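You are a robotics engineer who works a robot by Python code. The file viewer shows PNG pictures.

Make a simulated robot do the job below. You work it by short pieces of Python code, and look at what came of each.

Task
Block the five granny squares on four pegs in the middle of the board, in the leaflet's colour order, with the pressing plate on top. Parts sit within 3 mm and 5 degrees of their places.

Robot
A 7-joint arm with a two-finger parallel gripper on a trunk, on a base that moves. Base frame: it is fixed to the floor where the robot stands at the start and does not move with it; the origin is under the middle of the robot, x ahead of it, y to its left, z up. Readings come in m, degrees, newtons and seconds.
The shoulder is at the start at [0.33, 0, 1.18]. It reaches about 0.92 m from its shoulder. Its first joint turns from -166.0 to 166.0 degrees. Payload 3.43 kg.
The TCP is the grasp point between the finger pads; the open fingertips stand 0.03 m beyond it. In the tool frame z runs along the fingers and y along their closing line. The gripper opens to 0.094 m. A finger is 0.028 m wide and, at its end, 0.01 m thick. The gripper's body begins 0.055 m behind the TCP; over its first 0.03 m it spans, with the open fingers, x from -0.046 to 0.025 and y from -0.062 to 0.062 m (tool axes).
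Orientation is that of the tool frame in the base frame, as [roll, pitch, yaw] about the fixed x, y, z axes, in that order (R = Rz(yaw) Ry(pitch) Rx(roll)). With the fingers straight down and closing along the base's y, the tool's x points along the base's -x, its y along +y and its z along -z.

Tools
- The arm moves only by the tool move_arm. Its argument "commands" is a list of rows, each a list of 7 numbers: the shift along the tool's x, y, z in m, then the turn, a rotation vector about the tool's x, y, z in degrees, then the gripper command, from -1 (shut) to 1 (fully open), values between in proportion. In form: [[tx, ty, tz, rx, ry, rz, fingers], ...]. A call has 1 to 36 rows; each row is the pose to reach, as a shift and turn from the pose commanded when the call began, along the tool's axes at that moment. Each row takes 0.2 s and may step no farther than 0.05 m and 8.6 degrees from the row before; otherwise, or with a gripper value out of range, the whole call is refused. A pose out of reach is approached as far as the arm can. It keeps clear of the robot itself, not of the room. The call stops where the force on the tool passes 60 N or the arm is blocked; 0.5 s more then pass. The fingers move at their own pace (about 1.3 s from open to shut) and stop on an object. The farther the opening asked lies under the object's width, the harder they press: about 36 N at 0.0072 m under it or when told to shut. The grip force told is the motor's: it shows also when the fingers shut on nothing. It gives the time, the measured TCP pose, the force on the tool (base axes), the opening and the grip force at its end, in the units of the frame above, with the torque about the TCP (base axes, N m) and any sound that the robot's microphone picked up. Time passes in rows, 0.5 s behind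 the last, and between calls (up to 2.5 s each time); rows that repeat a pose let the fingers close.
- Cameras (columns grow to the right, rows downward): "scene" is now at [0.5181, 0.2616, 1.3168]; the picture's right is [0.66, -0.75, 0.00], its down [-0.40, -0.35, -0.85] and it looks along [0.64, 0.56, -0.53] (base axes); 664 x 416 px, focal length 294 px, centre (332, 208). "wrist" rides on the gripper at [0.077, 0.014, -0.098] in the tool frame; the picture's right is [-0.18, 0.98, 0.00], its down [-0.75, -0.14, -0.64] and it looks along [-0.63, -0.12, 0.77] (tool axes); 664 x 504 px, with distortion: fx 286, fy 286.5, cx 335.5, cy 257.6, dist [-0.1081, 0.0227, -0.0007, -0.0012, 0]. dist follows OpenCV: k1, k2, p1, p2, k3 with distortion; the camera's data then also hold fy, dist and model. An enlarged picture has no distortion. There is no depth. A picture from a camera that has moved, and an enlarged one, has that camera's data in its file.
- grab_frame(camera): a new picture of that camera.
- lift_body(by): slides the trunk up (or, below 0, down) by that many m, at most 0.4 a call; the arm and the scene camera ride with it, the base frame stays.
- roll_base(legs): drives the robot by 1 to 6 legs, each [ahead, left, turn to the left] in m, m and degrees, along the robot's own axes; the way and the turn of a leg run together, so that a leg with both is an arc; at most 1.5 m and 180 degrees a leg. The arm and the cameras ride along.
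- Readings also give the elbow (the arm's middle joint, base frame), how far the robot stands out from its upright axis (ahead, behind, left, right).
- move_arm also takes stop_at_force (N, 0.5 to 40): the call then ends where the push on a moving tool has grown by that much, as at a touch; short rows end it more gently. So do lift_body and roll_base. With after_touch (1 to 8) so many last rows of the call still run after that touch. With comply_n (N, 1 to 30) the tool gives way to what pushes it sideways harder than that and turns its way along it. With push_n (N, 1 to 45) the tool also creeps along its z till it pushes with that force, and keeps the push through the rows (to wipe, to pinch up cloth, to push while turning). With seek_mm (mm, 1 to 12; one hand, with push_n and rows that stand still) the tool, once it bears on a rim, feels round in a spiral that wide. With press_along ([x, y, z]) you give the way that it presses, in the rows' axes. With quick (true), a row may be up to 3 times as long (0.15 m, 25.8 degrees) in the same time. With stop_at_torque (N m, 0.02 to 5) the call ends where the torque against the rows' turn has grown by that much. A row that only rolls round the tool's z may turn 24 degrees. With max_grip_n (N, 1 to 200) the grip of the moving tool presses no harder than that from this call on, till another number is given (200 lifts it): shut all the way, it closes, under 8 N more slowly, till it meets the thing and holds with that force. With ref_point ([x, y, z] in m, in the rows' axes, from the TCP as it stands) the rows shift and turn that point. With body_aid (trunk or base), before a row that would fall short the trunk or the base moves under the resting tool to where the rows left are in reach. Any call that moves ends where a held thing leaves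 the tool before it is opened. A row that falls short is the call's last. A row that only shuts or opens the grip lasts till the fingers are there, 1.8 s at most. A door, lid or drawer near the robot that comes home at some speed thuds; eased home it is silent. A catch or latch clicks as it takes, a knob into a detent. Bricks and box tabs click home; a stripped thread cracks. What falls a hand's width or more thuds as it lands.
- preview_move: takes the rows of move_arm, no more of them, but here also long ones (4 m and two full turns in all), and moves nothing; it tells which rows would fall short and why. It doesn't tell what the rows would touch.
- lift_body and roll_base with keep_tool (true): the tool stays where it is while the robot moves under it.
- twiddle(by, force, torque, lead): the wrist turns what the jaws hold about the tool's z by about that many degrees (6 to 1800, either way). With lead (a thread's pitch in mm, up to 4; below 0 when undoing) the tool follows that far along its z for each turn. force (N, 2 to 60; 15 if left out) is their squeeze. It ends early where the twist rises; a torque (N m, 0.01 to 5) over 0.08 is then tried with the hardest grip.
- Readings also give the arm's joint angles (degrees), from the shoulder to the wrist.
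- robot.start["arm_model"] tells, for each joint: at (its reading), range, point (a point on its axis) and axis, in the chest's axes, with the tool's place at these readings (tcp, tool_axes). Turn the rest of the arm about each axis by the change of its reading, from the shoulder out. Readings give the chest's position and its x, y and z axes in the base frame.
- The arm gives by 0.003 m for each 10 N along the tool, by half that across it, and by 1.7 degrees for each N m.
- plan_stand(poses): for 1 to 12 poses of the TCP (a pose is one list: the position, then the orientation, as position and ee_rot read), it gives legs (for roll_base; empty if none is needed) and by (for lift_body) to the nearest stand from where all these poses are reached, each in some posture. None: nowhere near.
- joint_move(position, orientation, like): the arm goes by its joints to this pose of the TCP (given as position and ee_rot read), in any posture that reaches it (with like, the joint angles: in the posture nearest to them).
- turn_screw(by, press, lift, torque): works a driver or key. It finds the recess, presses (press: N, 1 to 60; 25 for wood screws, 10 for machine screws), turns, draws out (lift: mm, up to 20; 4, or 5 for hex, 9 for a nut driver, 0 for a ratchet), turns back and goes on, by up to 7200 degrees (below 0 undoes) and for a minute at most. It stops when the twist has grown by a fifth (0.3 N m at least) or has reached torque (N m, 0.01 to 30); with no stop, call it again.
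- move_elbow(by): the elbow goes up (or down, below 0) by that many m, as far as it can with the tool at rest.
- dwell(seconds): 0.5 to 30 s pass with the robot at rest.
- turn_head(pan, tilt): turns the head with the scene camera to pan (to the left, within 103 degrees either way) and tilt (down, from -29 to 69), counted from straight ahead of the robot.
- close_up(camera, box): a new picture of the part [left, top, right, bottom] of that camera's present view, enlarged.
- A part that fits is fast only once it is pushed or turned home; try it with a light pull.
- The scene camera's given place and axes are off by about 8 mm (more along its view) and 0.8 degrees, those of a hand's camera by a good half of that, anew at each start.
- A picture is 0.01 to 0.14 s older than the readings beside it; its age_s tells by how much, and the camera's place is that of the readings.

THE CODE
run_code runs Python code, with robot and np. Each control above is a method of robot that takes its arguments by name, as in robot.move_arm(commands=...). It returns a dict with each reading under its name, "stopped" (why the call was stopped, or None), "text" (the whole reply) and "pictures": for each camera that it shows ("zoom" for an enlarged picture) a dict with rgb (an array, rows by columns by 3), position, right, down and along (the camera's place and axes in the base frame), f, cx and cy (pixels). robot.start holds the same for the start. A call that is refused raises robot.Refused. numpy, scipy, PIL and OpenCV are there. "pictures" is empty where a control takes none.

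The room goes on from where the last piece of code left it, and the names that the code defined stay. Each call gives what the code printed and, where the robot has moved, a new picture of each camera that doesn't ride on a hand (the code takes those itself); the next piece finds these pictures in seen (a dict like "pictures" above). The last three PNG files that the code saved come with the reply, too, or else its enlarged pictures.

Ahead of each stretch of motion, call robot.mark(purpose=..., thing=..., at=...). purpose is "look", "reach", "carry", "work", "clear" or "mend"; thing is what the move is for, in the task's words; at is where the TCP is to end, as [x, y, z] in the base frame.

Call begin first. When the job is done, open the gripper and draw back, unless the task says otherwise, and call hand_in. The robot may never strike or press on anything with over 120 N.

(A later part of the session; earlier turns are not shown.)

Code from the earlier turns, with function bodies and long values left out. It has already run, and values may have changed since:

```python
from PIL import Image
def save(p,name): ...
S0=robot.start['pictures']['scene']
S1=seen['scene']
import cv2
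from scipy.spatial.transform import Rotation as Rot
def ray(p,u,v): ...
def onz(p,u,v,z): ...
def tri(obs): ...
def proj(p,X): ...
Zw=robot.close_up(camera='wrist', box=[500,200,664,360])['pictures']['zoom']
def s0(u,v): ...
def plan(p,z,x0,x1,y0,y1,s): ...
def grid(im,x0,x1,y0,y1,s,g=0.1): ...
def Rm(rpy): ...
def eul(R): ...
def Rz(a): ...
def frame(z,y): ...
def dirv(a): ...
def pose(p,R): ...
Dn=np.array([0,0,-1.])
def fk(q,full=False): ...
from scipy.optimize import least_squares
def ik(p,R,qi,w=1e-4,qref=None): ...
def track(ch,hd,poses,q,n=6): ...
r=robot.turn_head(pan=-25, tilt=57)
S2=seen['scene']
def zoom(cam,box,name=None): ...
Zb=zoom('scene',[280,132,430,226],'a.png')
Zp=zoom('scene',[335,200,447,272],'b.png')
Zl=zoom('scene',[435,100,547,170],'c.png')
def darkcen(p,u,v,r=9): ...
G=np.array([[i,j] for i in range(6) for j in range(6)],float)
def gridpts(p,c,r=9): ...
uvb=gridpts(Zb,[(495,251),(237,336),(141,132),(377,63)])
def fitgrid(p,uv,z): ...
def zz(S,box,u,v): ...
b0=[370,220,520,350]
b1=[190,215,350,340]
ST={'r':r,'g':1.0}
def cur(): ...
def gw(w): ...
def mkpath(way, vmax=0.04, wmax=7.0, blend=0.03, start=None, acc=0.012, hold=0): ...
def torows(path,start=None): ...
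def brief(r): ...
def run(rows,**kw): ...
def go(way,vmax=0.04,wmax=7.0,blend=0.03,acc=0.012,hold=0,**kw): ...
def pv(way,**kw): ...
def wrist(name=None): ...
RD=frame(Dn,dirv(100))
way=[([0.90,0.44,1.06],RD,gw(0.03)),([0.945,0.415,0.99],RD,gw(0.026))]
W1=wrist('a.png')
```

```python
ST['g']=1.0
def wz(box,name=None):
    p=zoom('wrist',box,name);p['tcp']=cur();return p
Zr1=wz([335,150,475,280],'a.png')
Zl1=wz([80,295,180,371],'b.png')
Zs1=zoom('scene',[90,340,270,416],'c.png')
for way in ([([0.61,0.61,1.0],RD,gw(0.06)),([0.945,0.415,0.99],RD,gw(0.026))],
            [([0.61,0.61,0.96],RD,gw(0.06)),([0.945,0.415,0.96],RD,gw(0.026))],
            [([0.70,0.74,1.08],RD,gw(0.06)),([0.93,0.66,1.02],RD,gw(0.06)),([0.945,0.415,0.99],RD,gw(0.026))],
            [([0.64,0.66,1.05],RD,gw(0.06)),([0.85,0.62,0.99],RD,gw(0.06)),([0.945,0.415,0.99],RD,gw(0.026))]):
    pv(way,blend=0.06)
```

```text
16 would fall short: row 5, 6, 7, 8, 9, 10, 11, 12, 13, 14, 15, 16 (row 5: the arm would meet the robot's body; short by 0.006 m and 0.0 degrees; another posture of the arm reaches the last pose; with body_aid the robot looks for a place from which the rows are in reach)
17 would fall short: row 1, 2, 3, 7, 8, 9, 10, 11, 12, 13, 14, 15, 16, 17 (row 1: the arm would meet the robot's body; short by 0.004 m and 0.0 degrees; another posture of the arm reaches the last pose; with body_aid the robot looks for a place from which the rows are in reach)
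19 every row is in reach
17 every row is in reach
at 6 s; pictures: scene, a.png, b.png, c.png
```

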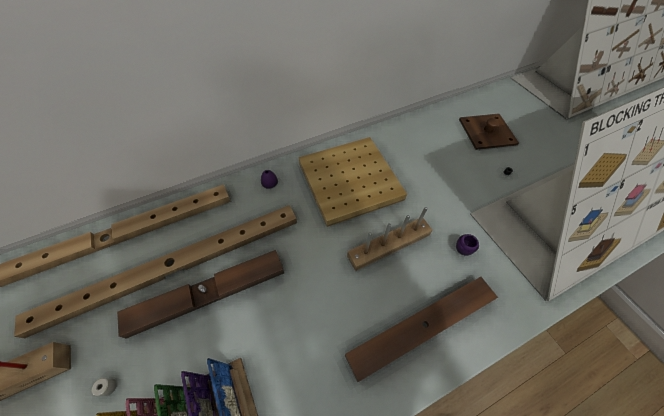

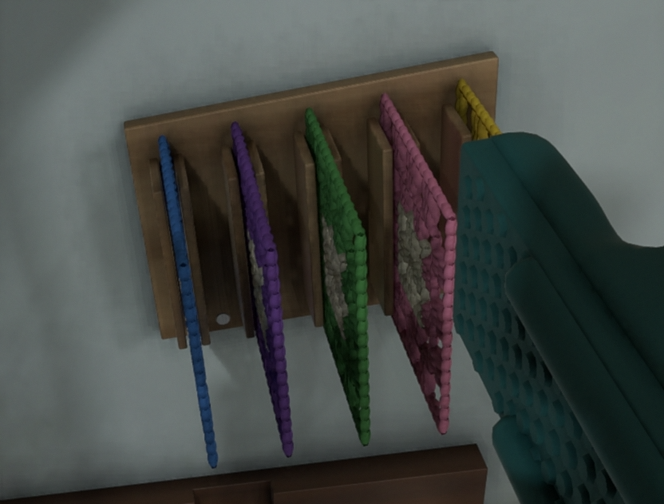

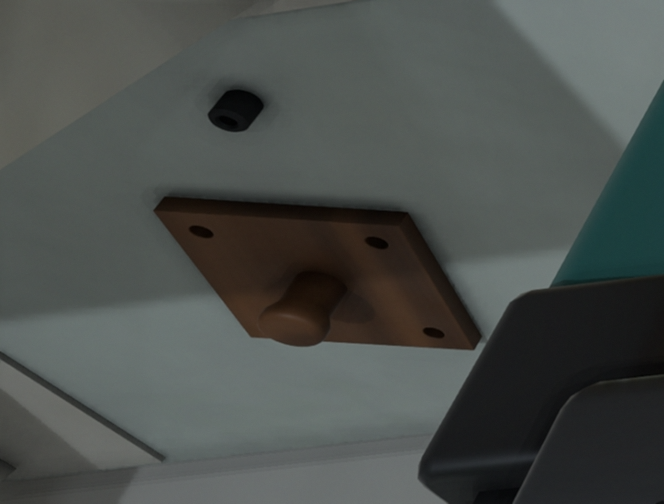

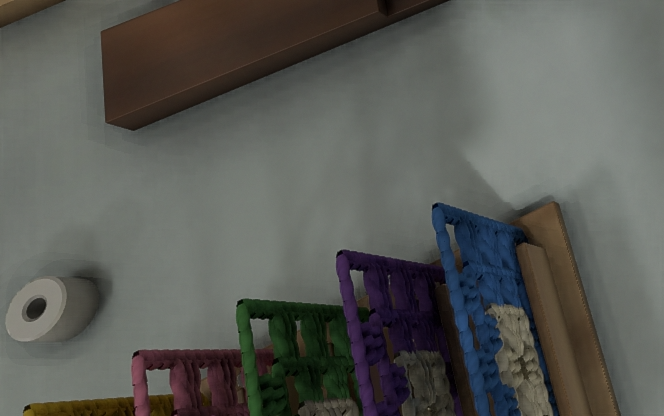

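```python
def ok(rows):
    t=robot.preview_move(commands=rows)['text']
    if 'every row is in reach' not in t:
        print('PREVIEW',t);return False
    return True
def go(way,vmax=0.04,wmax=7.0,blend=0.03,acc=0.012,hold=0,check=True,**kw):
    rows=torows(mkpath(way,vmax,wmax,blend,acc=acc,hold=hold))
    if check and not ok(rows): raise RuntimeError('not in reach')
    return run(rows,**kw)
robot.mark(purpose='reach', thing='first peg', at=[0.94,0.415,0.975])
go([([0.64,0.66,1.06],RD,gw(0.07)),([0.85,0.62,1.0],RD,gw(0.04)),([0.94,0.415,0.975],RD,gw(0.026))],blend=0.06)
W2=wrist('a.png')
```

```text
t 10.3 pos [0.9403 0.4164 0.9751] rot [-179.6, -0.2, -170.3] F [0.2, -0.7, -0.1] T [-0.03, 0.01, 0.0] open 0.0308 ff 0.0 stop None
   q [-63.8, 82.6, 85.0, 122.0, -86.7, -98.1, -57.4] elbow [0.7408, 0.6743, 1.1352] chest [0.6014, 0.3318, 1.1785]
   > joints allow a turn about the tool's z of: [0.0, -110.0]
at 10 s; pictures: scene, a.png
```

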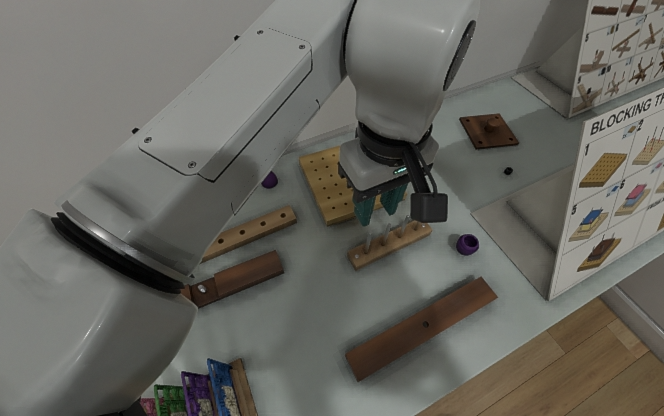

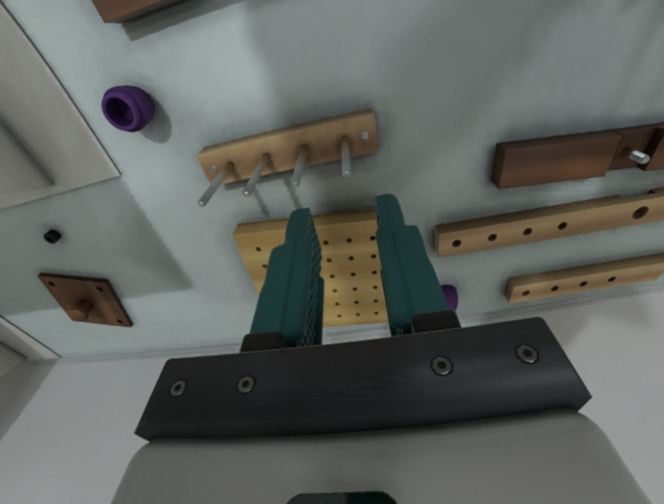

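```python
Z2p=wz([190,95,390,247],'a.png')
Z2b=wz([225,190,425,342],'b.png')
Z2l=wz([25,220,175,334],'c.png')
```

```text
at 10 s; pictures: a.png, b.png, c.png
```

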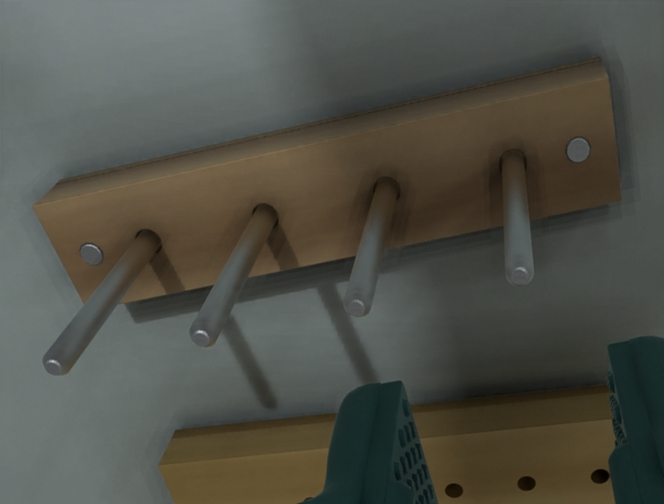

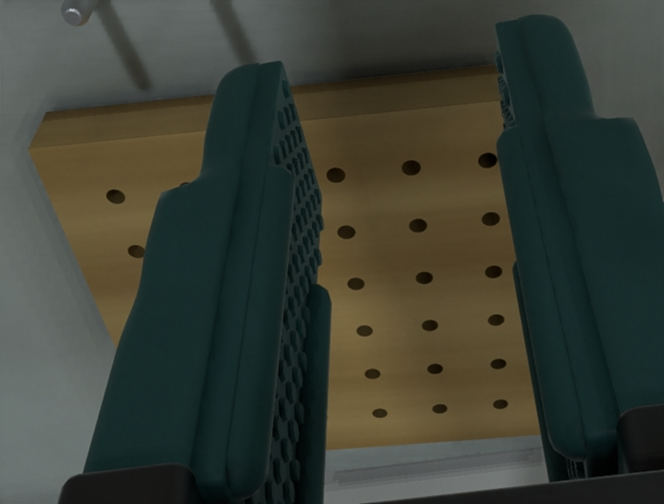

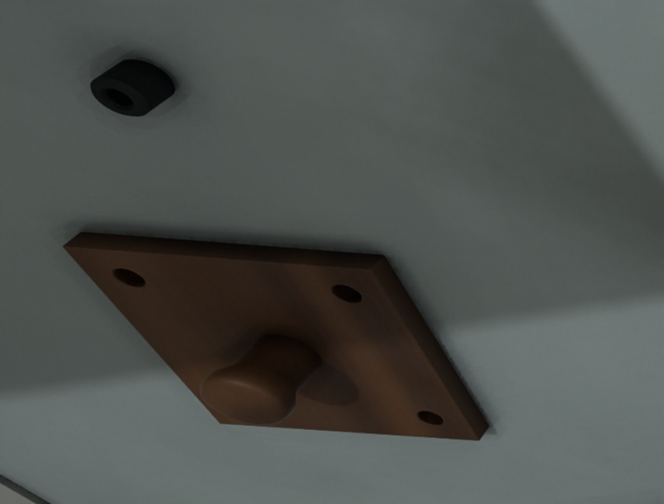

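```python
Z2f=zoom('scene',[325,185,437,255],'a.png');Z2f['tcp']=cur()
Z2g=wz([280,150,410,249],'b.png')
for p in (Z2f,Z2g,Z2p): print({k:v for k,v in p.items() if k!='rgb'})
```

```text
{'position': array([0.753 , 0.5235, 1.276 ]), 'right': array([-0.2574, -0.9663,  0.0002]), 'down': array([-0.8113,  0.216 , -0.5432]), 'along': array([ 0.5249, -0.1399, -0.8396]), 'f': 1743.5, 'cx': 41.5, 'cy': 136.9, 'age_s': 0.05, 'tcp': (array([0.9403, 0.4164, 0.9751]), array([[-0.9857, -0.1685, -0.0023],
       [-0.1685,  0.9857, -0.0075],
       [ 0.0035, -0.007 , -1.    ]]))}
{'position': array([0.8628, 0.4169, 1.0725]), 'right': array([ 0.0157,  0.9999, -0.0061]), 'down': array([ 0.7682, -0.0081,  0.6401]), 'along': array([ 0.64  , -0.0147, -0.7682]), 'f': 1425.4, 'cx': 282.7, 'cy': 547.2, 'age_s': 0.032, 'tcp': (array([0.9403, 0.4164, 0.9751]), array([[-0.9857, -0.1685, -0.0023],
       [-0.1685,  0.9857, -0.0075],
       [ 0.0035, -0.007 , -1.    ]]))}
{'position': array([0.8628, 0.4169, 1.0725]), 'right': array([ 0.0157,  0.9999, -0.0061]), 'down': array([ 0.7682, -0.0081,  0.6401]), 'along': array([ 0.64  , -0.0147, -0.7682]), 'f': 891.9, 'cx': 484.0, 'cy': 537.3, 'age_s': 0.032, 'tcp': (array([0.9403, 0.4164, 0.9751]), array([[-0.9857, -0.1685, -0.0023],
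       [-0.1685,  0.9857, -0.0075],
       [ 0.0035, -0.007 , -1.    ]]))}
at 10 s; pictures: a.png, b.png
```

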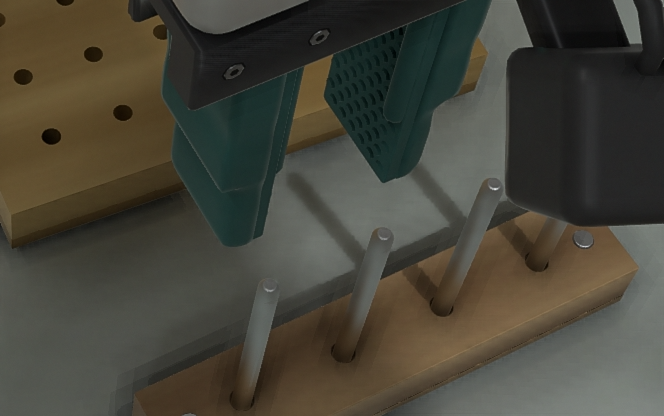

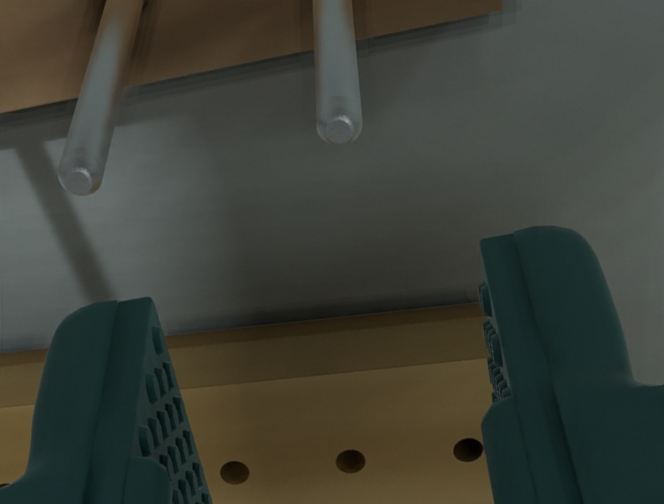

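```python
Zf0=None
PICS={};OBS=[]  # (pic, name, u, v, sigma px)
def addpic(n,p,cam,grp=None): PICS[n]=(p,cam,grp or n)
def ob(n,name,u,v,s=1.0): OBS.append((n,name,float(u),float(v),s))
addpic('S0',S0,'s');addpic('S1',S1,'s');addpic('Zw',Zw,'w')
for n,p in (('Zb',Zb),('Zp',Zp),('Zl',Zl)): addpic(n,p,'s','S2')
addpic('Zs1',Zs1,'s');addpic('Zr1',Zr1,'w','W1');addpic('Zl1',Zl1,'w','W1');addpic('W1',W1,'w','W1')
for n,p in (('Z2p',Z2p),('Z2b',Z2b),('Z2l',Z2l),('Z2g',Z2g)): addpic(n,p,'w','W2')
addpic('Z2f',Z2f,'s')
EARLY={'S0','S1','Zw'}
for (i,j),uv in zip(G.astype(int),uvb): ob('Zb',('B',i,j),*uv,0.5)
for ij,a,b in (((0,0),(408,229),(365,166)),((0,5),(236,157),(189,180)),((5,5),(290,72),(216,71)),((5,0),(446,128),(369,60))):
    ob('S0',('B',)+ij,*zz(S0,b0,*a)[1:],0.4);ob('S1',('B',)+ij,*zz(S1,b1,*b)[1:],0.4)
for k,(a,b,c,d) in enumerate((((219,186),(166,221),(212,192),(520,274)),((275,206),(227,211),(323,142),(358,307)),((333,227),(288,202),(430,94),(201,338)),((394,250),(347,194),(533,46),(54,367)))):
    ob('S0','top%d'%k,*zz(S0,b0,*a)[1:],0.5);ob('S1','top%d'%k,*zz(S1,b1,*b)[1:],0.5);ob('Zp','top%d'%k,*c);ob('Z2p','top%d'%k,*d)
for k,c in enumerate(((269,285),(384,234),(493,185))): ob('Z2f','top%d'%k,*c)
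ob('Zp','scrL',135,326);ob('Zp','scrR',519,147);ob('Z2p','scrL',578,150);ob('Z2p','scrR',91,253);ob('Z2f','scrR',583,239)
ob('Zp','hNL',126,385,2);ob('Z2p','hNL',608,77,3);ob('Zp','hNR',572,175,2);ob('Z2p','hNR',34,207,2)
ob('Zp','hNLb',128,410,2);ob('Z2p','hNLb',601,58,2)
ob('Zb','bNR',563,274,1.5);ob('Z2b','bNR',29,151,1.5);ob('Zb','bNRb',553,301,2);ob('Z2b','bNRb',46,112,2)
for ij,uv in {(0,0):(116,197),(0,3):(336,175),(0,4):(411,167),(1,3):(346,232),(1,4):(418,226),(1,5):(491,219),(2,3):(356,284),(2,4):(424,277),(2,5):(493,272),(3,3):(364,331),(3,4):(430,325),(3,5):(496,320),(4,3):(372,373),(4,4):(435,368),(4,5):(498,364),(5,3):(380,413),(5,4):(440,408),(5,5):(500,404)}.items():
    c=darkcen(Z2b,*uv,r=11) if ij[1] in (3,4,0) else uv
    ob('Z2b',('B',)+ij,*c,0.7)
for nm,a,b,c in (('plFL',(194,123),(433,332),(430,418)),('plNL',(268,252),(376,242),(346,293)),('plNR',(449,233),(201,231),(129,277))):
    ob('Zl',nm,*darkcen(Zl,*a,r=15));ob('Zl1',nm,*darkcen(Zl1,*b,r=15),1.5);ob('Z2l',nm,*darkcen(Z2l,*c,r=18))
ob('Zl','plcNL',243,284,2);ob('Z2l','plcNL',385,260,3);ob('Zl','plcNR',500,257,2);ob('Z2l','plcNR',64,245,2);ob('Zl1','plcNR',154,210,2)
ob('Zl','plcFL',148,104,2);ob('Z2l','plcFL',480,440,2);ob('Zl1','plcFL',475,349,2)
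ob('Zl','plcNRb',492,269,2);ob('Z2l','plcNRb',82,232,2);ob('Zl1','plcNRb',165,197,2)
# rack
ob('S0','rNR',*s0(359,397)[1:],0.6);ob('Zw','rNR',199,165,2);ob('Zr1','rNR',125,126,2)
ob('S0','rNL',*s0(153,288)[1:],0.6);ob('Zw','rNL',463,107,3);ob('Zr1','rNL',497,57,2)
for nm,a,b,c in (('blueF',(441,127),(213,464),(438,207)),('purpF',(397,109),(289,453),(343,254)),('greenF',(355,92),(365,441),(242,303)),('pinkF',(314,75),(444,430),(138,354))):
    ob('S0',nm,*s0(*a)[1:],0.8);ob('Zr1',nm,*b,3);ob('Zs1',nm,*c,3)
# fingertip pad corners: ('F',side,opening)
ob('Z2g',('F',-1,0.0308),152,297,2);ob('Z2g',('F',1,0.0308),480,240,2)
ob('W1',('F',-1,0.0939),250.5,218.5,0.7);ob('W1',('F',1,0.0939),440.5,185,0.7)
ob('Z2f',('F',1,0.0308),263,237,3);ob('Z2f',('F',-1,0.0308),384,182,3)
CAL={'s':np.zeros(6),'w':np.zeros(6)}
def corr(p,e,w=None):
    C=np.stack([p['right'],p['down'],p['along']],1).astype(float)
    U,_,Vt=np.linalg.svd(C);C=U@Vt
    pos=np.array(p['position'],float)+C@e[:3];C=C@Rot.from_rotvec(e[3:]).as_matrix()
    if w is not None:
        pos=pos+w[:3];C=Rot.from_rotvec(w[3:]).as_matrix()@C
    q=dict(p);q.update(position=pos,right=C[:,0],down=C[:,1],along=C[:,2]);return q
def bpt(B,i,j): return np.array([B[0],B[1],B[2]])+B[4]*((i-2.5)*dirv(B[3])+(j-2.5)*dirv(B[3]+90))
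SOL={'B':np.array([1.11,0.39,0.81,6.5,0.025]),'F':np.array([0.012,0.03,0.0]),'P':{},'G':{}}
def ba(verbose=True):
    names=sorted({o[1] for o in OBS if isinstance(o[1],str)});grps=sorted({v[2] for v in PICS.values()})
    for n in names:
        if n not in SOL['P']: SOL['P'][n]=tri([(PICS[o[0]][0],o[2],o[3]) for o in OBS if o[1]==n])[0]
    x0=np.r_[CAL['s'],CAL['w'],SOL['B'],SOL['F'],np.zeros(3),np.concatenate([SOL['P'][n] for n in names]),np.concatenate([SOL['G'].get(g,np.zeros(6)) for g in grps])]
    by={n:[o for o in OBS if o[0]==n] for n in PICS}
    def un(x):
        return x[:6],x[6:12],x[12:17],x[17:20],x[20:23],dict(zip(names,x[23:23+3*len(names)].reshape(-1,3))),dict(zip(grps,x[23+3*len(names):].reshape(-1,6)))
    def f(x,rep=False):
        es,ew,B,F,E,P,Gp=un(x);res=[]
        for n,(p,cam,g) in PICS.items():
            if not by[n]:continue
            w=Gp[g].copy()
            if n in EARLY: w=w+np.array([E[0],E[1],0,0,0,E[2]])
            X=[]
            for o in by[n]:
                k=o[1]
                if isinstance(k,str):X.append(P[k])
                elif k[0]=='B':X.append(bpt(B,k[1],k[2]))
                else:
                    t,R=p['tcp'];X.append(t+R@np.array([F[0],k[1]*(k[2]+F[2])/2,F[1]]))
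            q=corr(p,es if cam=='s' else ew,w)
            d=(proj(q,X)-np.array([o[2:4] for o in by[n]]))/np.array([[o[4]] for o in by[n]])
            if rep:
                print(n,'rms %.2f'%np.sqrt((d**2).mean()),[(o[1],np.round(dd,1)) for o,dd in zip(by[n],d) if np.abs(dd).max()>2.5])
            res.append(d.ravel())
        res+= [es[:3]/0.006,es[3:]/np.radians(0.6),ew[:3]/0.003,ew[3:]/np.radians(0.35),[(F[0]-0.012)/0.004,(F[1]-0.03)/0.001,F[2]/0.001],E/np.array([0.002,0.002,0.003])]
        for g in grps: res+=[Gp[g][:3]/0.0003,Gp[g][3:]/np.radians(0.06)]
        return np.concatenate(res)
    s=least_squares(f,x0,loss='soft_l1',f_scale=2.5,x_scale='jac')
    es,ew,B,F,E,P,Gp=un(s.x);CAL['s']=es;CAL['w']=ew;SOL.update(B=B,F=F,P=P,G=Gp)
    sd=np.sqrt(np.diag(np.linalg.inv(s.jac.T@s.jac)))
    if verbose:
        f(s.x,True)
        print('scene',es[:3]*1000,np.degrees(es[3:]));print('wrist',ew[:3]*1000,np.degrees(ew[3:]),'sd',sd[6:9]*1000);print('B',B,'sd',sd[12:17],'F',F,'E',E)
        for n in names:print(n,P[n])
ba()
```

```text
S0 rms 0.46 []
S1 rms 0.25 []
Zw rms 0.88 []
Zb rms 0.12 []
Zp rms 0.35 []
Zl rms 0.31 []
Zs1 rms 0.09 []
Zr1 rms 0.21 []
Zl1 rms 0.20 []
W1 rms 1.56 []
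Z2p rms 0.39 []
Z2b rms 0.30 []
Z2l rms 0.16 []
Z2g rms 0.60 []
Z2f rms 0.51 []
scene [ -7.9472  -3.7737 -20.7148] [-0.225   0.5137  0.3949]
wrist [-5.3286 -5.5745  1.2349] [-0.3008 -0.1261  0.2775] sd [0.6827 1.339  1.1725]
B [1.1073 0.3916 0.823  6.0211 0.025 ] sd [0.0016 0.0006 0.0016 0.1277 0.0001] F [0.0136 0.0298 0.0013] E [ 0.0017 -0.0006 -0.0004]
bNR [1.0271 0.3019 0.8305]
bNRb [1.0309 0.2988 0.8026]
blueF [0.8217 0.6629 0.9041]
greenF [0.8108 0.7225 0.9037]
hNL [0.9168 0.4424 0.817 ]
hNLb [0.915  0.4416 0.8019]
hNR [0.9484 0.2807 0.8122]
pinkF [0.8054 0.7522 0.9037]
plFL [1.2069 0.0582 0.8061]
plNL [1.1324 0.0678 0.8061]
plNR [ 1.1228 -0.0067  0.8061]
plcFL [1.2229 0.0705 0.8056]
plcNL [1.1336 0.0695 0.7879]
plcNR [ 1.1067 -0.0187  0.8057]
plcNRb [ 1.1076 -0.0199  0.798 ]
purpF [0.8162 0.6926 0.904 ]
rNL [0.6957 0.7763 0.8054]
rNR [0.7244 0.6303 0.801 ]
scrL [0.9328 0.4349 0.8212]
scrR [0.9577 0.2982 0.8232]
top0 [0.936  0.4177 0.8922]
top1 [0.9423 0.3835 0.8927]
top2 [0.9493 0.3487 0.8918]
top3 [0.956  0.3142 0.8918]
at 10 s; pictures: none, as the robot has not moved
```

```python
robot.mark(purpose='reach', thing='first peg', at=[0.936,0.4177,0.895])
go([([0.936,0.4177,0.928],RD,gw(0.022))])
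Z3p=wz([150,110,410,307],'a.png')
Z3g=wz([280,150,410,249],'b.png')
Z3f=zoom('scene',[325,195,437,265],'c.png');Z3f['tcp']=cur()
Z3l=wz([0,230,150,344])
```

```text
t 11.4 pos [0.9352 0.4169 0.9271] rot [179.8, 0.0, -169.7] F [-0.3, -0.7, 0.1] T [-0.01, 0.02, -0.03] open 0.023 ff 0.1 stop None
   q [-65.2, 78.6, 90.4, 122.5, -80.1, -95.9, -57.1] elbow [0.7332, 0.6762, 1.1052] chest [0.6014, 0.3319, 1.1785]
   > joints allow a turn about the tool's z of: [60.0, -120.0]
at 11 s; pictures: scene, a.png, b.png, c.png
```

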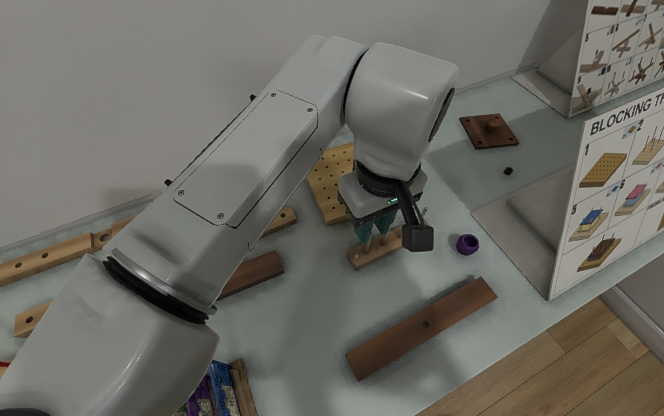

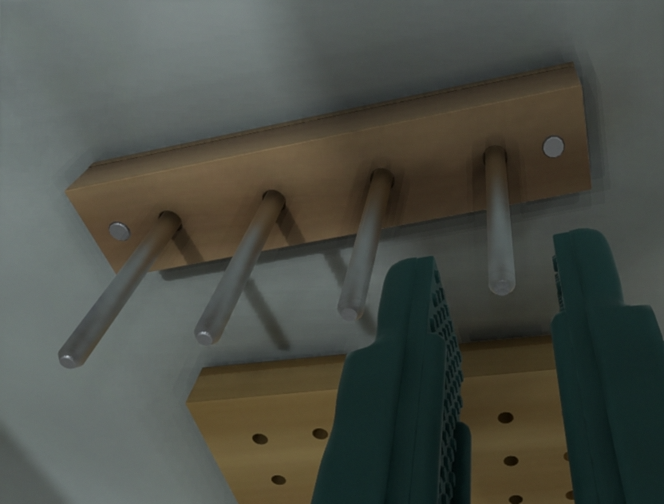

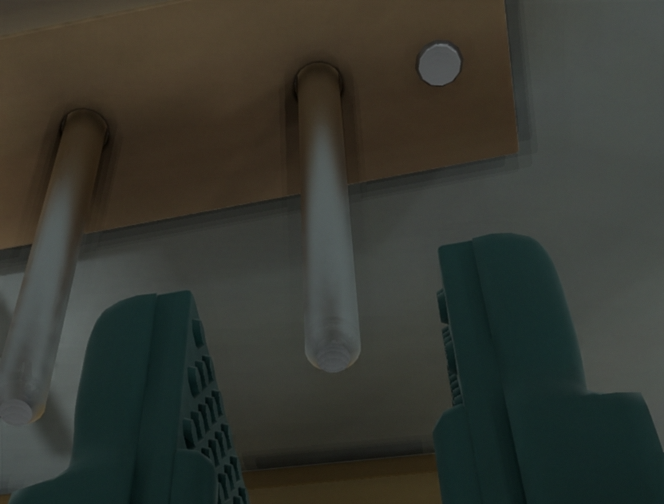

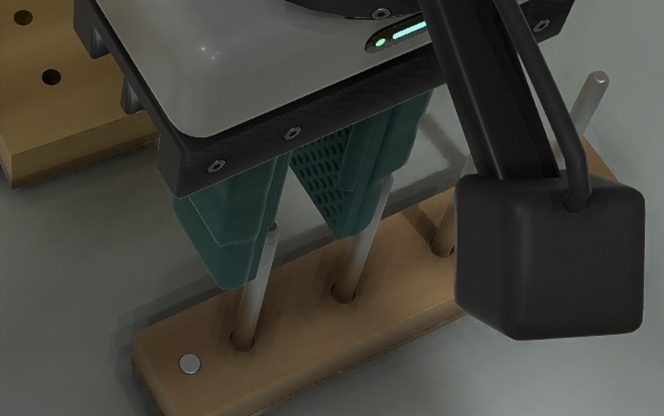

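```python
for n,p in (('Z3p',Z3p),('Z3g',Z3g),('Z3l',Z3l)): addpic(n,p,'w','W3')
addpic('Z3f',Z3f,'s')
for k,d in enumerate(((502,286),(348,313),(204,338),(68,360))): ob('Z3p','top%d'%k,*d)
ob('Z3g','top0',334,358,1.5);ob('Z3g','scrL',440,64);ob('Z3p','scrL',553,146);ob('Z3p','scrR',119,231)
ob('Z3p','hNL',580,84,3);ob('Z3p','hNR',67,192,2);ob('Z3p','hNLb',573,63,2);ob('Z3p','bNR',186,402,1.5);ob('Z3p','bNRb',204,367,2)
for ij,uv in {(0,0):(260,439),(1,0):(278,480),(0,4):(505,417),(1,4):(511,461)}.items(): ob('Z3p',('B',)+ij,*darkcen(Z3p,*uv,r=11),0.7)
ob('Z3g',('F',-1,0.023),191,290,2);ob('Z3g',('F',1,0.023),438,247,2)
ob('Z3f','scrL',189,364);ob('Z3f','top3',598,77);ob('Z3f',('F',1,0.023),256,280,3);ob('Z3f',('F',-1,0.023),341,239,3)
ba()
def C(p): return corr(p,CAL['w'] if np.linalg.norm(np.array(p['position'])-p.get('tcp',(np.full(3,9.),))[0])<0.2 else CAL['s'])
for uv in ((495,158),(382,181),(273,201),(169,222)): print(onz(C(Z3p),*uv,0.822))
save(Z3l,'a.png')
```

```text
S0 rms 0.47 []
S1 rms 0.27 []
Zw rms 1.01 []
Zb rms 0.16 []
Zp rms 0.43 []
Zl rms 0.31 []
Zs1 rms 0.13 []
Zr1 rms 0.23 []
Zl1 rms 0.20 []
W1 rms 1.72 []
Z2p rms 0.63 []
Z2b rms 0.34 []
Z2l rms 0.17 []
Z2g rms 2.03 [(('F', -1, 0.0308), array([2.6, 0.7])), (('F', 1, 0.0308), array([2.8, 1.1]))]
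Z2f rms 0.66 []
Z3p rms 0.64 []
Z3g rms 1.25 []
Z3f rms 0.50 []
scene [ -7.8748  -3.9629 -20.9509] [-0.259   0.5662  0.4025]
wrist [-5.2211 -5.6362  1.8943] [-0.2607 -0.1971  0.2171] sd [0.4215 1.3075 1.1229]
B [1.1079 0.3908 0.8217 6.0061 0.0251] sd [0.0016 0.0005 0.0014 0.1244 0.0001] F [0.0134 0.0298 0.0013] E [ 0.0013 -0.0007 -0.0005]
bNR [1.0336 0.2965 0.8201]
bNRb [1.0332 0.2965 0.7983]
blueF [0.8216 0.6625 0.9036]
greenF [0.8107 0.7221 0.9032]
hNL [0.9169 0.4417 0.8153]
hNLb [0.915  0.441  0.8005]
hNR [0.9463 0.2828 0.8173]
pinkF [0.8053 0.7519 0.9033]
plFL [1.2057 0.0583 0.8067]
plNL [1.1312 0.068  0.807 ]
plNR [ 1.1214 -0.0062  0.8072]
plcFL [1.2217 0.0705 0.8062]
plcNL [1.1323 0.0698 0.7889]
plcNR [ 1.1054 -0.0181  0.8068]
plcNRb [ 1.1063 -0.0193  0.7992]
purpF [0.8162 0.6922 0.9035]
rNL [0.6959 0.776  0.8042]
rNR [0.7246 0.6299 0.7998]
scrL [0.9327 0.4344 0.8204]
scrR [0.9581 0.297  0.8217]
top0 [0.936  0.4172 0.8917]
top1 [0.9426 0.3826 0.8915]
top2 [0.9493 0.348  0.8913]
top3 [0.9561 0.3132 0.8909]
[0.9353 0.4169 0.822 ]
[0.9421 0.3826 0.822 ]
[0.9482 0.3481 0.822 ]
[0.9549 0.3136 0.822 ]
at 11 s; pictures: a.png
```

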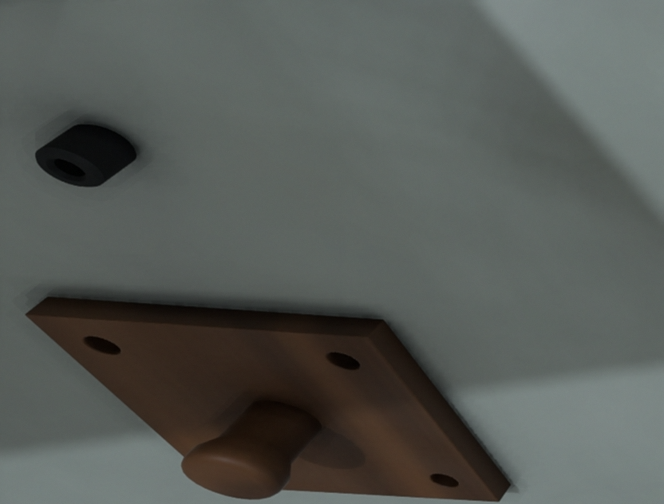

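```python
def mix(a,b,t):
    return a[0]+(b[0]-a[0])*t, a[1]@Rot.from_rotvec(Rot.from_matrix(a[1].T@b[1]).as_rotvec()*t).as_matrix()
ST['cmd']=mix((np.array([0.9357,0.4163,0.9279]),Rm([179.6,0.2,-169.7])),cur(),0.5)
def go(way,vmax=0.04,wmax=7.0,blend=0.03,acc=0.012,hold=0,check=True,grip=None,free=True,pre=None,**kw):
    st=ST['cmd']
    path=mkpath(way,vmax,wmax,blend,start=st,acc=acc,hold=hold)
    if grip is not None: path=path+[(path[-1][0],path[-1][1],grip)]
    rows=torows(path,st)
    if check and not ok(rows): raise RuntimeError('not in reach')
    r=run(rows,**kw)
    if r['stopped'] or 'out of reach' in r['text'] or any(k in kw for k in('push_n','comply_n')): ST['cmd']=cur()
    else:
        c=path[-1][:2];m=cur()
        print('   err mm',(m[0]-c[0])*1000,'deg',np.degrees(Rot.from_matrix(m[1]@c[1].T).as_rotvec()))
        ST['cmd']=mix(c,m,0.25) if free else c
    return r
def setgrip(g,**kw):
    return run([[0,0,0,0,0,0,g]],**kw)
robot.mark(purpose='reach', thing='first peg', at=[0.9358,0.417,0.888])
go([([0.9358,0.417,0.888],RD,gw(0.017))],acc=0.008)
setgrip(-1)
Z4g=wz([270,120,420,234],'a.png')
```

```text
t 12.7 pos [0.9362 0.4165 0.8877] rot [179.8, -0.1, -169.7] F [-0.1, 0.2, -0.2] T [-0.02, 0.0, 0.0] open 0.018 ff 0.1 stop None
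   q [-65.8, 76.1, 95.3, 121.1, -75.3, -92.9, -55.8] elbow [0.7246, 0.6724, 1.0877] chest [0.6014, 0.3319, 1.1787]
   > joints allow a turn about the tool's z of: [80.0, -120.0]
   err mm [ 0.4 -0.5 -0.3] deg [0.1792 0.1337 0.2998]
t 13.5 pos [0.9364 0.4165 0.8874] rot [179.9, -0.1, -169.7] F [-0.2, 0.2, -0.2] T [-0.04, 0.0, -0.04] open 0.0046 ff 35.7 stop None
   q [-65.8, 76.0, 95.3, 121.0, -75.3, -92.9, -55.7] elbow [0.7246, 0.6724, 1.0877] chest [0.6014, 0.3318, 1.1787]
   > mean force: [-0.05, 0.03, 0.38]
   > joints allow a turn about the tool's z of: [80.0, -120.0]
at 14 s; pictures: scene, a.png
```

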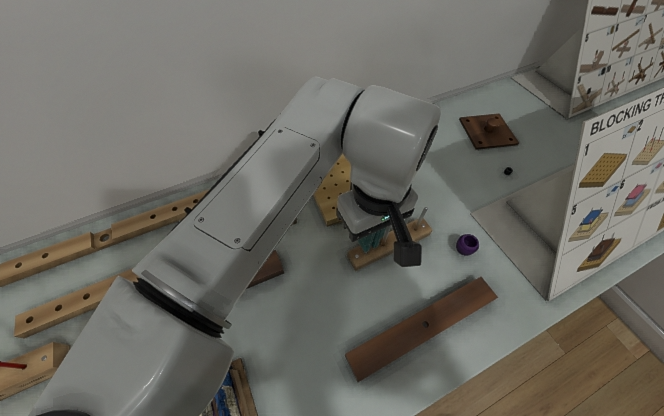

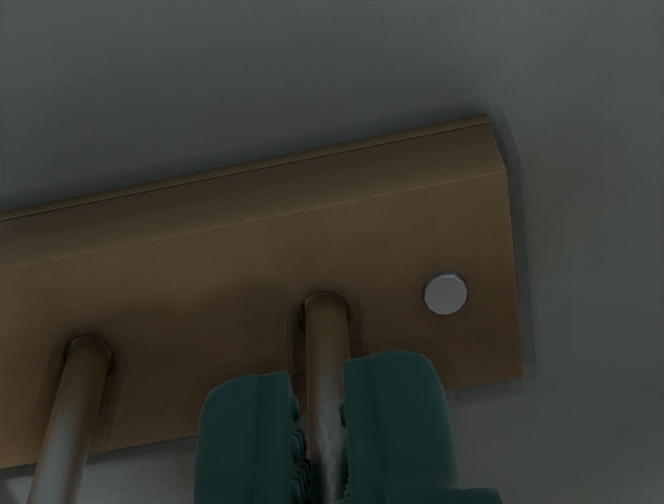

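```python
H=lambda i,j: bpt(SOL['B'],i,j)
h=H(4,4);print(h)
robot.mark(purpose='carry', thing='first peg', at=[h[0],h[1],0.89])
go([([0.9358,0.417,0.945],RD,-1),([h[0],h[1],0.945],RD,-1),([h[0],h[1],0.922],RD,-1)],blend=0.018,acc=0.01)
Z5=wz([200,60,460,257],'a.png')
Z5g=wz([290,130,400,214],'b.png')
Z5s=zoom('scene',[280,132,430,226],'c.png');Z5s['tcp']=cur()
```

```text
[1.1414 0.4322 0.8217]
t 16.4 pos [1.1421 0.4332 0.9202] rot [180.0, 0.0, -170.2] F [0.6, 0.1, -0.8] T [0.0, 0.01, -0.03] open 0.0046 ff 35.9 stop None
   q [-42.2, 81.2, 86.2, 78.2, -80.6, -91.9, -35.4] elbow [0.8608, 0.5964, 1.1217] chest [0.6021, 0.3322, 1.1754]
   > joints allow a turn about the tool's z of: [200.0, -140.0]
   err mm [ 0.6818  1.0353 -1.8   ] deg [ 0.   0.  -0.2]
at 16 s; pictures: scene, a.png, b.png, c.png
```

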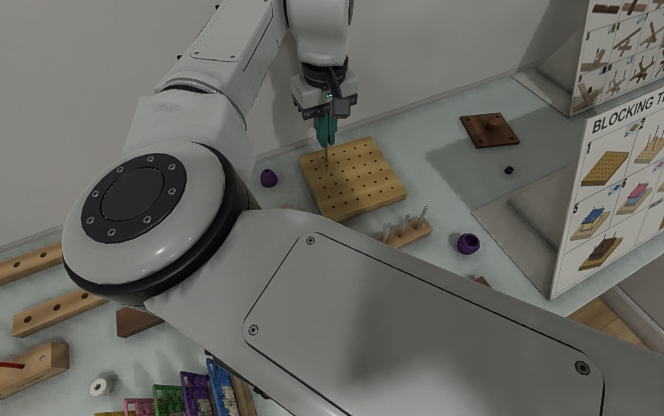

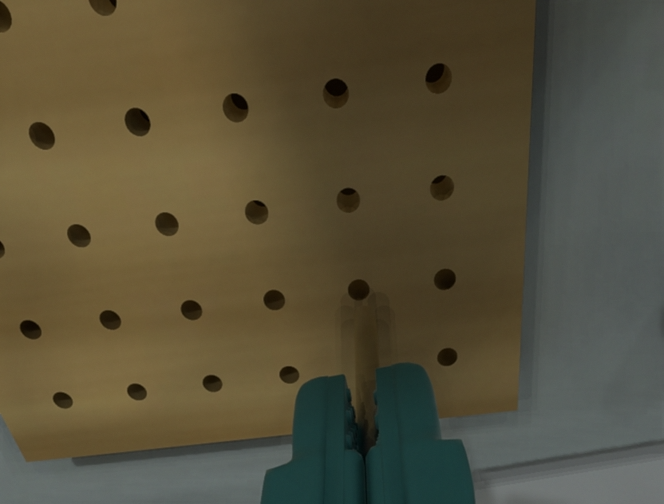

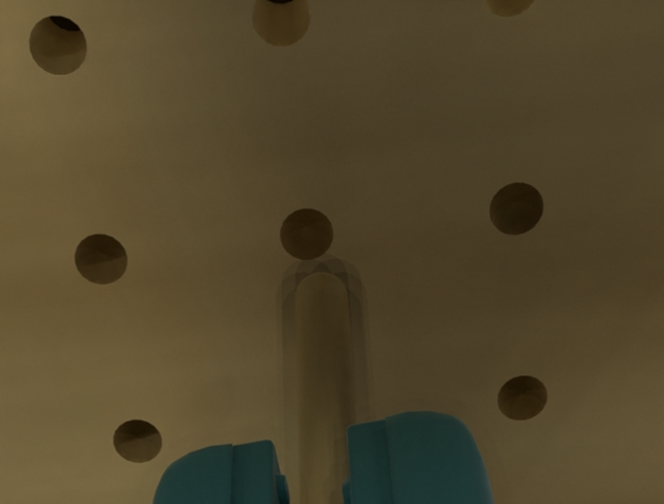

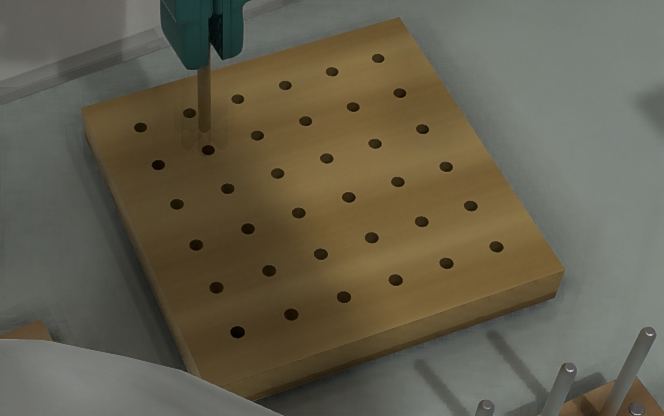

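```python
from scipy.ndimage import map_coordinates, gaussian_filter
from scipy.optimize import minimize
def holefit(p,X,rad=0.0032,srch=0.0025):
    q=C(p);im=np.log(gaussian_filter(np.asarray(p['rgb']).astype(float).sum(2),0.6)+20)
    th=np.linspace(0,2*np.pi,40,endpoint=False);U=np.stack([np.cos(th),np.sin(th),0*th],1)
    def sc(d):
        c=X+np.array([d[0],d[1],0]);r_=d[2]
        a=proj(q,c+U*(r_+0.00025));b=proj(q,c+U*(r_-0.00025))
        g=map_coordinates(im,a.T[::-1],order=1)-map_coordinates(im,b.T[::-1],order=1)
        return -np.mean(np.tanh(g/0.15))
    best=min(((sc((dx,dy,rad)),dx,dy) for dx in np.arange(-srch,srch+1e-9,0.0004) for dy in np.arange(-srch,srch+1e-9,0.0004)))
    s=minimize(lambda x:sc(x/1000),np.array([best[1],best[2],rad])*1000,method='Nelder-Mead',options=dict(xatol=0.01,initial_simplex=np.array([best[1],best[2],rad])*1000+np.r_[np.zeros((1,3)),np.eye(3)*0.2]))
    c=X+np.array([s.x[0],s.x[1],0])/1000
    return proj(q,c)[0],-s.fun,s.x
def addholes(n,p,cam,grp=None,skip=(),sig=0.6,thr=0.7,pr=False):
    addpic(n,p,cam,grp);cnt=0;Hh,Ww=p['rgb'].shape[:2];D=[]
    for i,j in G.astype(int):
        if (i,j) in skip:continue
        uv=proj(C(p),H(i,j))[0]
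        if not(18<uv[0]<Ww-18 and 18<uv[1]<Hh-18):continue
        uv,s,x=holefit(p,H(i,j))
        if pr:print(i,j,uv,round(s,2),x)
        if s>thr and abs(x[2]-3.2)<0.35: ob(n,('B',int(i),int(j)),*uv,sig);cnt+=1;D.append(x)
    print(n,cnt,'holes, mean offset/radius mm',np.mean(D,0) if D else None)
addholes('Z5',Z5,'w','W5');addholes('Z5g',Z5g,'w','W5',sig=1.0);addholes('Z5s',Z5s,'s',skip=[(5,4)])
addpic('Z4g',Z4g,'w');ob('Z4g','scrL',445,294);ob('Z4g','hNL',506,171,2);ob('Z4g','hNLb',487,114,2)
ob('Z5s','top3',649,332);ob('Z5s','top2',570,368);ob('Z5s','bNR',565,270,1.5)
ob('Z5g',('F',-1,0.0046),272,440,4);ob('Z5g',('F',1,0.0046),348,426,4)
ba()
def enh(p,box,name,k=4,marks=()):
    a=np.asarray(p['rgb']).astype(float)[box[1]:box[3],box[0]:box[2]]
    lo,hi=np.percentile(a,(1,99),axis=(0,1));a=np.clip((a-lo)/(hi-lo),0,1)*255
    a=cv2.resize(a.astype(np.uint8),None,fx=k,fy=k,interpolation=cv2.INTER_CUBIC)
    for u,v in marks: cv2.circle(a,(int((u-box[0]+0.5)*k),int((v-box[1]+0.5)*k)),1,(255,0,0),-1)
    if name: Image.fromarray(a).save(name)
    return a
enh(Z5g,(240,190,400,400),'a.png',3);enh(Z5s,(160,40,260,170),'b.png',5)
```

```text
Z5 21 holes, mean offset/radius mm [-1.0684 -0.8594  3.0849]
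Z5g 6 holes, mean offset/radius mm [-0.9408 -0.6994  3.1785]
Z5s 35 holes, mean offset/radius mm [-0.2958 -0.0067  2.9643]
S0 rms 0.50 []
S1 rms 0.28 []
Zw rms 0.99 []
Zb rms 0.14 []
Zp rms 0.45 []
Zl rms 0.31 []
Zs1 rms 0.09 []
Zr1 rms 0.21 []
Zl1 rms 0.20 []
W1 rms 1.71 [(('F', -1, 0.0939), array([-2.7,  0. ]))]
Z2p rms 0.68 []
Z2b rms 0.36 []
Z2l rms 0.15 []
Z2g rms 2.11 [(('F', 1, 0.0308), array([3. , 1.3]))]
Z2f rms 0.70 []
Z3p rms 0.66 []
Z3g rms 1.33 []
Z3f rms 0.51 []
Z5 rms 0.22 []
Z5g rms 0.42 []
Z5s rms 0.20 []
Z4g rms 0.37 []
scene [ -8.1713  -3.7013 -20.1205] [-0.2511  0.6712  0.4969]
wrist [-5.1636 -6.0054  1.3497] [-0.2993 -0.2557  0.3125] sd [0.3402 1.2434 1.0834]
B [1.1058 0.3905 0.8235 5.8853 0.025 ] sd [0.0012 0.0003 0.0012 0.0689 0.    ] F [0.0138 0.0297 0.0015] E [ 0.0013 -0.0004  0.0008]
bNR [1.0306 0.2975 0.8232]
bNRb [1.0313 0.2969 0.8003]
blueF [0.822  0.6624 0.9035]
greenF [0.8113 0.722  0.9029]
hNL [0.9159 0.4417 0.8181]
hNLb [0.9141 0.441  0.8018]
hNR [0.9452 0.2833 0.8186]
pinkF [0.806  0.7519 0.9028]
plFL [1.2034 0.0585 0.8077]
plNL [1.1293 0.0681 0.8077]
plNR [ 1.1196 -0.0061  0.8078]
plcFL [1.2193 0.0708 0.8073]
plcNL [1.1305 0.0698 0.7896]
plcNR [ 1.1036 -0.018   0.8074]
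plcNRb [ 1.1045 -0.0192  0.7998]
purpF [0.8166 0.6921 0.9033]
rNL [0.6961 0.7761 0.8044]
rNR [0.7245 0.6299 0.8003]
scrL [0.9318 0.4342 0.822 ]
scrR [0.9568 0.2974 0.8231]
top0 [0.9352 0.4171 0.8926]
top1 [0.9417 0.3826 0.8924]
top2 [0.9481 0.3481 0.8923]
top3 [0.9549 0.3135 0.8919]
at 16 s; pictures: a.png, b.png
```

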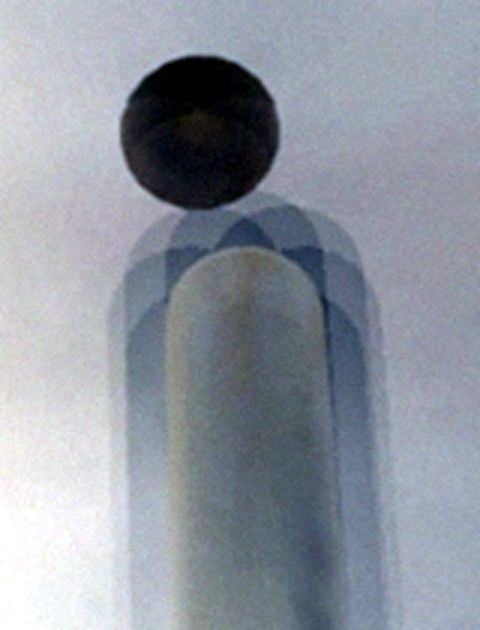

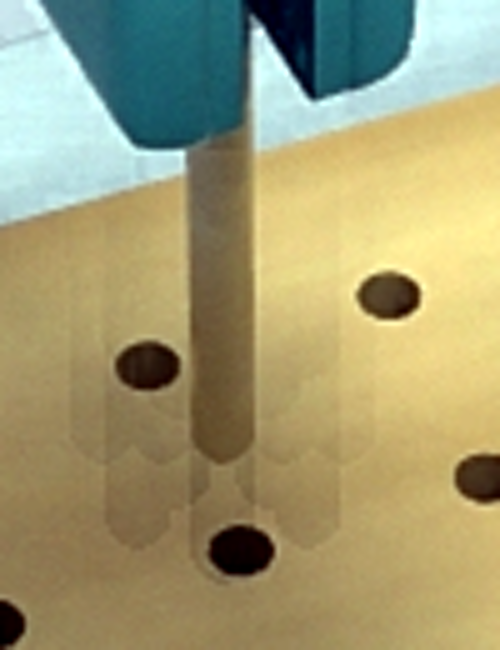

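```python
def CG(n): 
    p,cam,g=PICS[n];return corr(p,CAL[cam],SOL['G'].get(g))
X,e=tri([(CG('Z5g'),322.2,297),(CG('Z5s'),203.9,126.1)]);print(X,e)
p,R=cur();print('tool',R.T@(X-p),'hole',H(4,4),'d',X-H(4,4))
for z in (0.083,0.085,0.087):
    print(z,onz(CG('Z5g'),322.2,297,p[2]-z),onz(CG('Z5s'),203.9,126.1,p[2]-z))
print(R.T@(SOL['P']['top0']-Z4g['tcp'][0]), R.T@(onz(CG('Z4g'),325,317,0.821)-Z4g['tcp'][0]))
print(ST['cmd'][0],p)
```

```text
[1.1399 0.4331 0.8397] [0.0, 0.0]
tool [0.0022 0.0003 0.0805] hole [1.1392 0.4316 0.8235] d [0.0006 0.0015 0.0162]
0.083 [1.141  0.4332 0.8372] [1.142  0.4325 0.8372]
0.085 [1.142  0.4332 0.8352] [1.1438 0.4321 0.8352]
0.087 [1.1429 0.4333 0.8332] [1.1455 0.4317 0.8332]
[ 0.0011  0.0008 -0.0052] [0.0006 0.001  0.0664]
[1.1416 0.4324 0.9216] [1.1421 0.4332 0.9202]
at 16 s; pictures: none, as the robot has not moved
```

```python
def rel(d,R=None,g=None,**kw):
    return go([(ST['cmd'][0]+np.array(d),ST['cmd'][1] if R is None else R,g)],**kw)
rel([-0.001,-0.0015,-0.0105],acc=0.006,check=False)
Z6g=wz([290,130,400,214])
Z6s=zoom('scene',[280,132,392,202]);Z6s['tcp']=cur()
enh(Z6g,(240,220,400,400),'a.png',3);enh(Z6s,(220,110,330,240),'b.png',5)
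```

```text
t 17.2 pos [1.1403 0.4314 0.912 ] rot [180.0, 0.0, -170.2] F [0.3, -0.2, -0.6] T [-0.01, 0.01, 0.0] open 0.0046 ff 36.0 stop None
   q [-42.2, 80.4, 86.6, 78.3, -79.8, -91.3, -35.5] elbow [0.8556, 0.5989, 1.1161] chest [0.6021, 0.3323, 1.1754]
   > joints allow a turn about the tool's z of: [200.0, -140.0]
   err mm [-0.2887  0.4764  0.95  ] deg [ 0.    0.   -0.15]
at 17 s; pictures: scene, a.png, b.png
```

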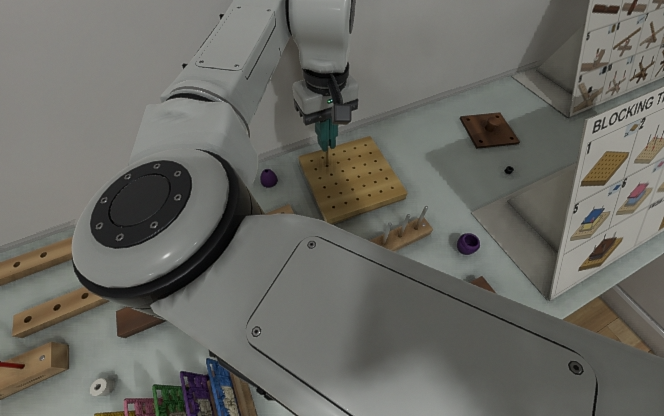

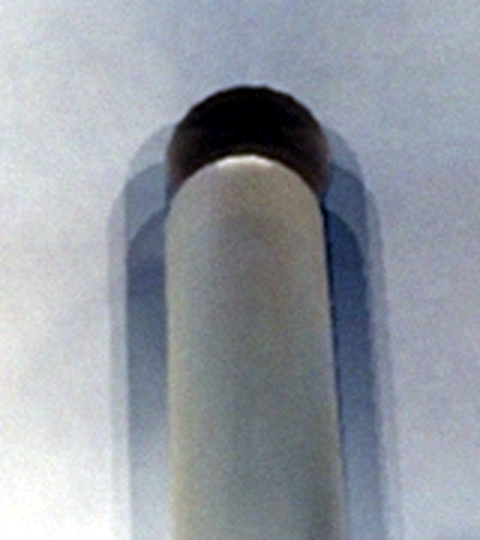

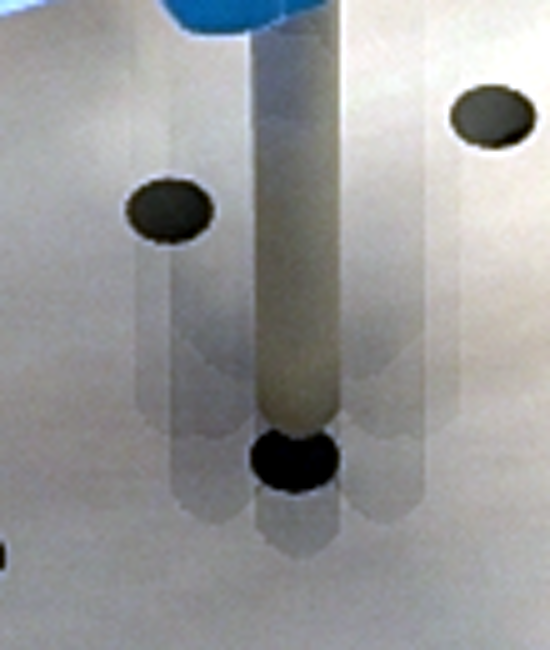

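```python
addholes('Z6g',Z6g,'w',skip=[(4,4)],sig=1.0);addholes('Z6s',Z6s,'s',skip=[(4,4)])
ba(False);print(SOL['B'])
X,e=tri([(CG('Z6g'),322.2,297),(CG('Z6s'),279,189.3)]);print(X,e,X-H(4,4))
d=X-H(4,4)
if np.abs(d[:2]).max()<0.0015:
    r=rel([0,0,-0.032],vmax=0.004,acc=0.004,check=False,stop_at_force=6)
    Z7g=wz([270,120,420,234],'a.png')
```

```text
Z6g 5 holes, mean offset/radius mm [ 0.5979 -0.4085  3.1455]
Z6s 32 holes, mean offset/radius mm [-0.3073  0.1558  3.0229]
[1.1057 0.3904 0.8237 5.8622 0.025 ]
[1.1389 0.4313 0.8301] [0.0, 0.0] [-0.0002 -0.0002  0.0064]
t 19.3 pos [1.1408 0.4312 0.8911] rot [180.0, 0.0, -170.2] F [-0.5, 0.4, 1.7] T [-0.03, -0.02, 0.02] open 0.0046 ff 35.9 stop stopped in row 8: the force on the tool changed by as much as was asked; the commanded pose now lies on the row's line, as far along as the tool got
   q [-42.0, 78.6, 88.0, 77.4, -78.4, -89.5, -35.0] elbow [0.8545, 0.596, 1.1085] chest [0.6022, 0.3317, 1.1796]
   > joints allow a turn about the tool's z of: [200.0, -140.0]
   > stopped in row 8: the force on the tool changed by as much as was asked; the commanded pose now lies on the row's line, as far along as the tool got
at 19 s; pictures: scene, a.png
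```

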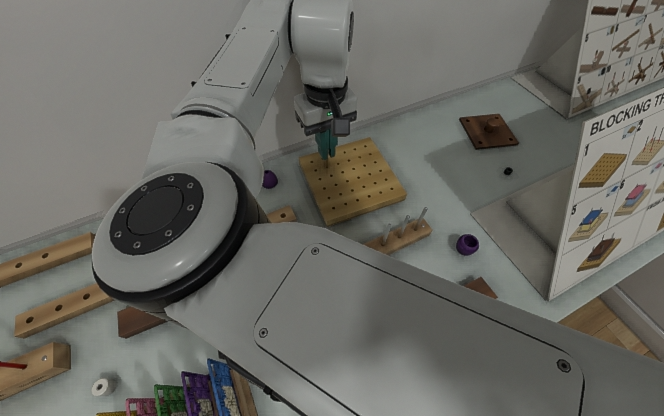

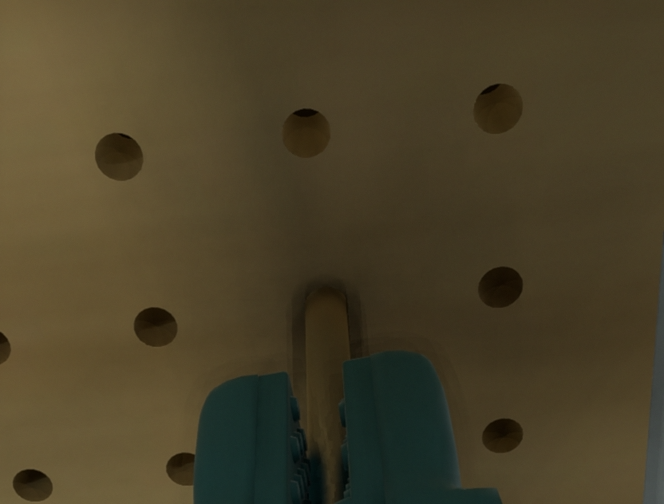

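```python
addholes('Z7g',Z7g,'w',skip=[(4,4)],sig=1.0);ba(False)
q=CG('Z7g')
for ij,uv in (((3,4),(306,116)),((3,5),(490,93))):
    o,d=ray(q,*uv);h=H(*ij)
    zs=np.arange(h[2],h[2]-0.04,-0.0002);P=o+d*((zs-o[2])/d[2])[:,None]
    rr=np.linalg.norm(P[:,:2]-h[:2],axis=1);k=np.where(rr<0.0032)[0];print(ij,h[2]-zs[k[-1]] if len(k) else None,proj(q,h))
print(SOL['B'],SOL['P']['top1'])
```

```text
Z7g 6 holes, mean offset/radius mm [-0.895  -0.6793  3.0971]
(3, 4) 0.015999999999998238 [[305.9948 132.6347]]
(3, 5) 0.015399999999998304 [[498.4206 108.4431]]
[1.1057 0.3904 0.8235 5.8465 0.025 ] [0.9415 0.3826 0.8924]
at 19 s; pictures: none, as the robot has not moved
```

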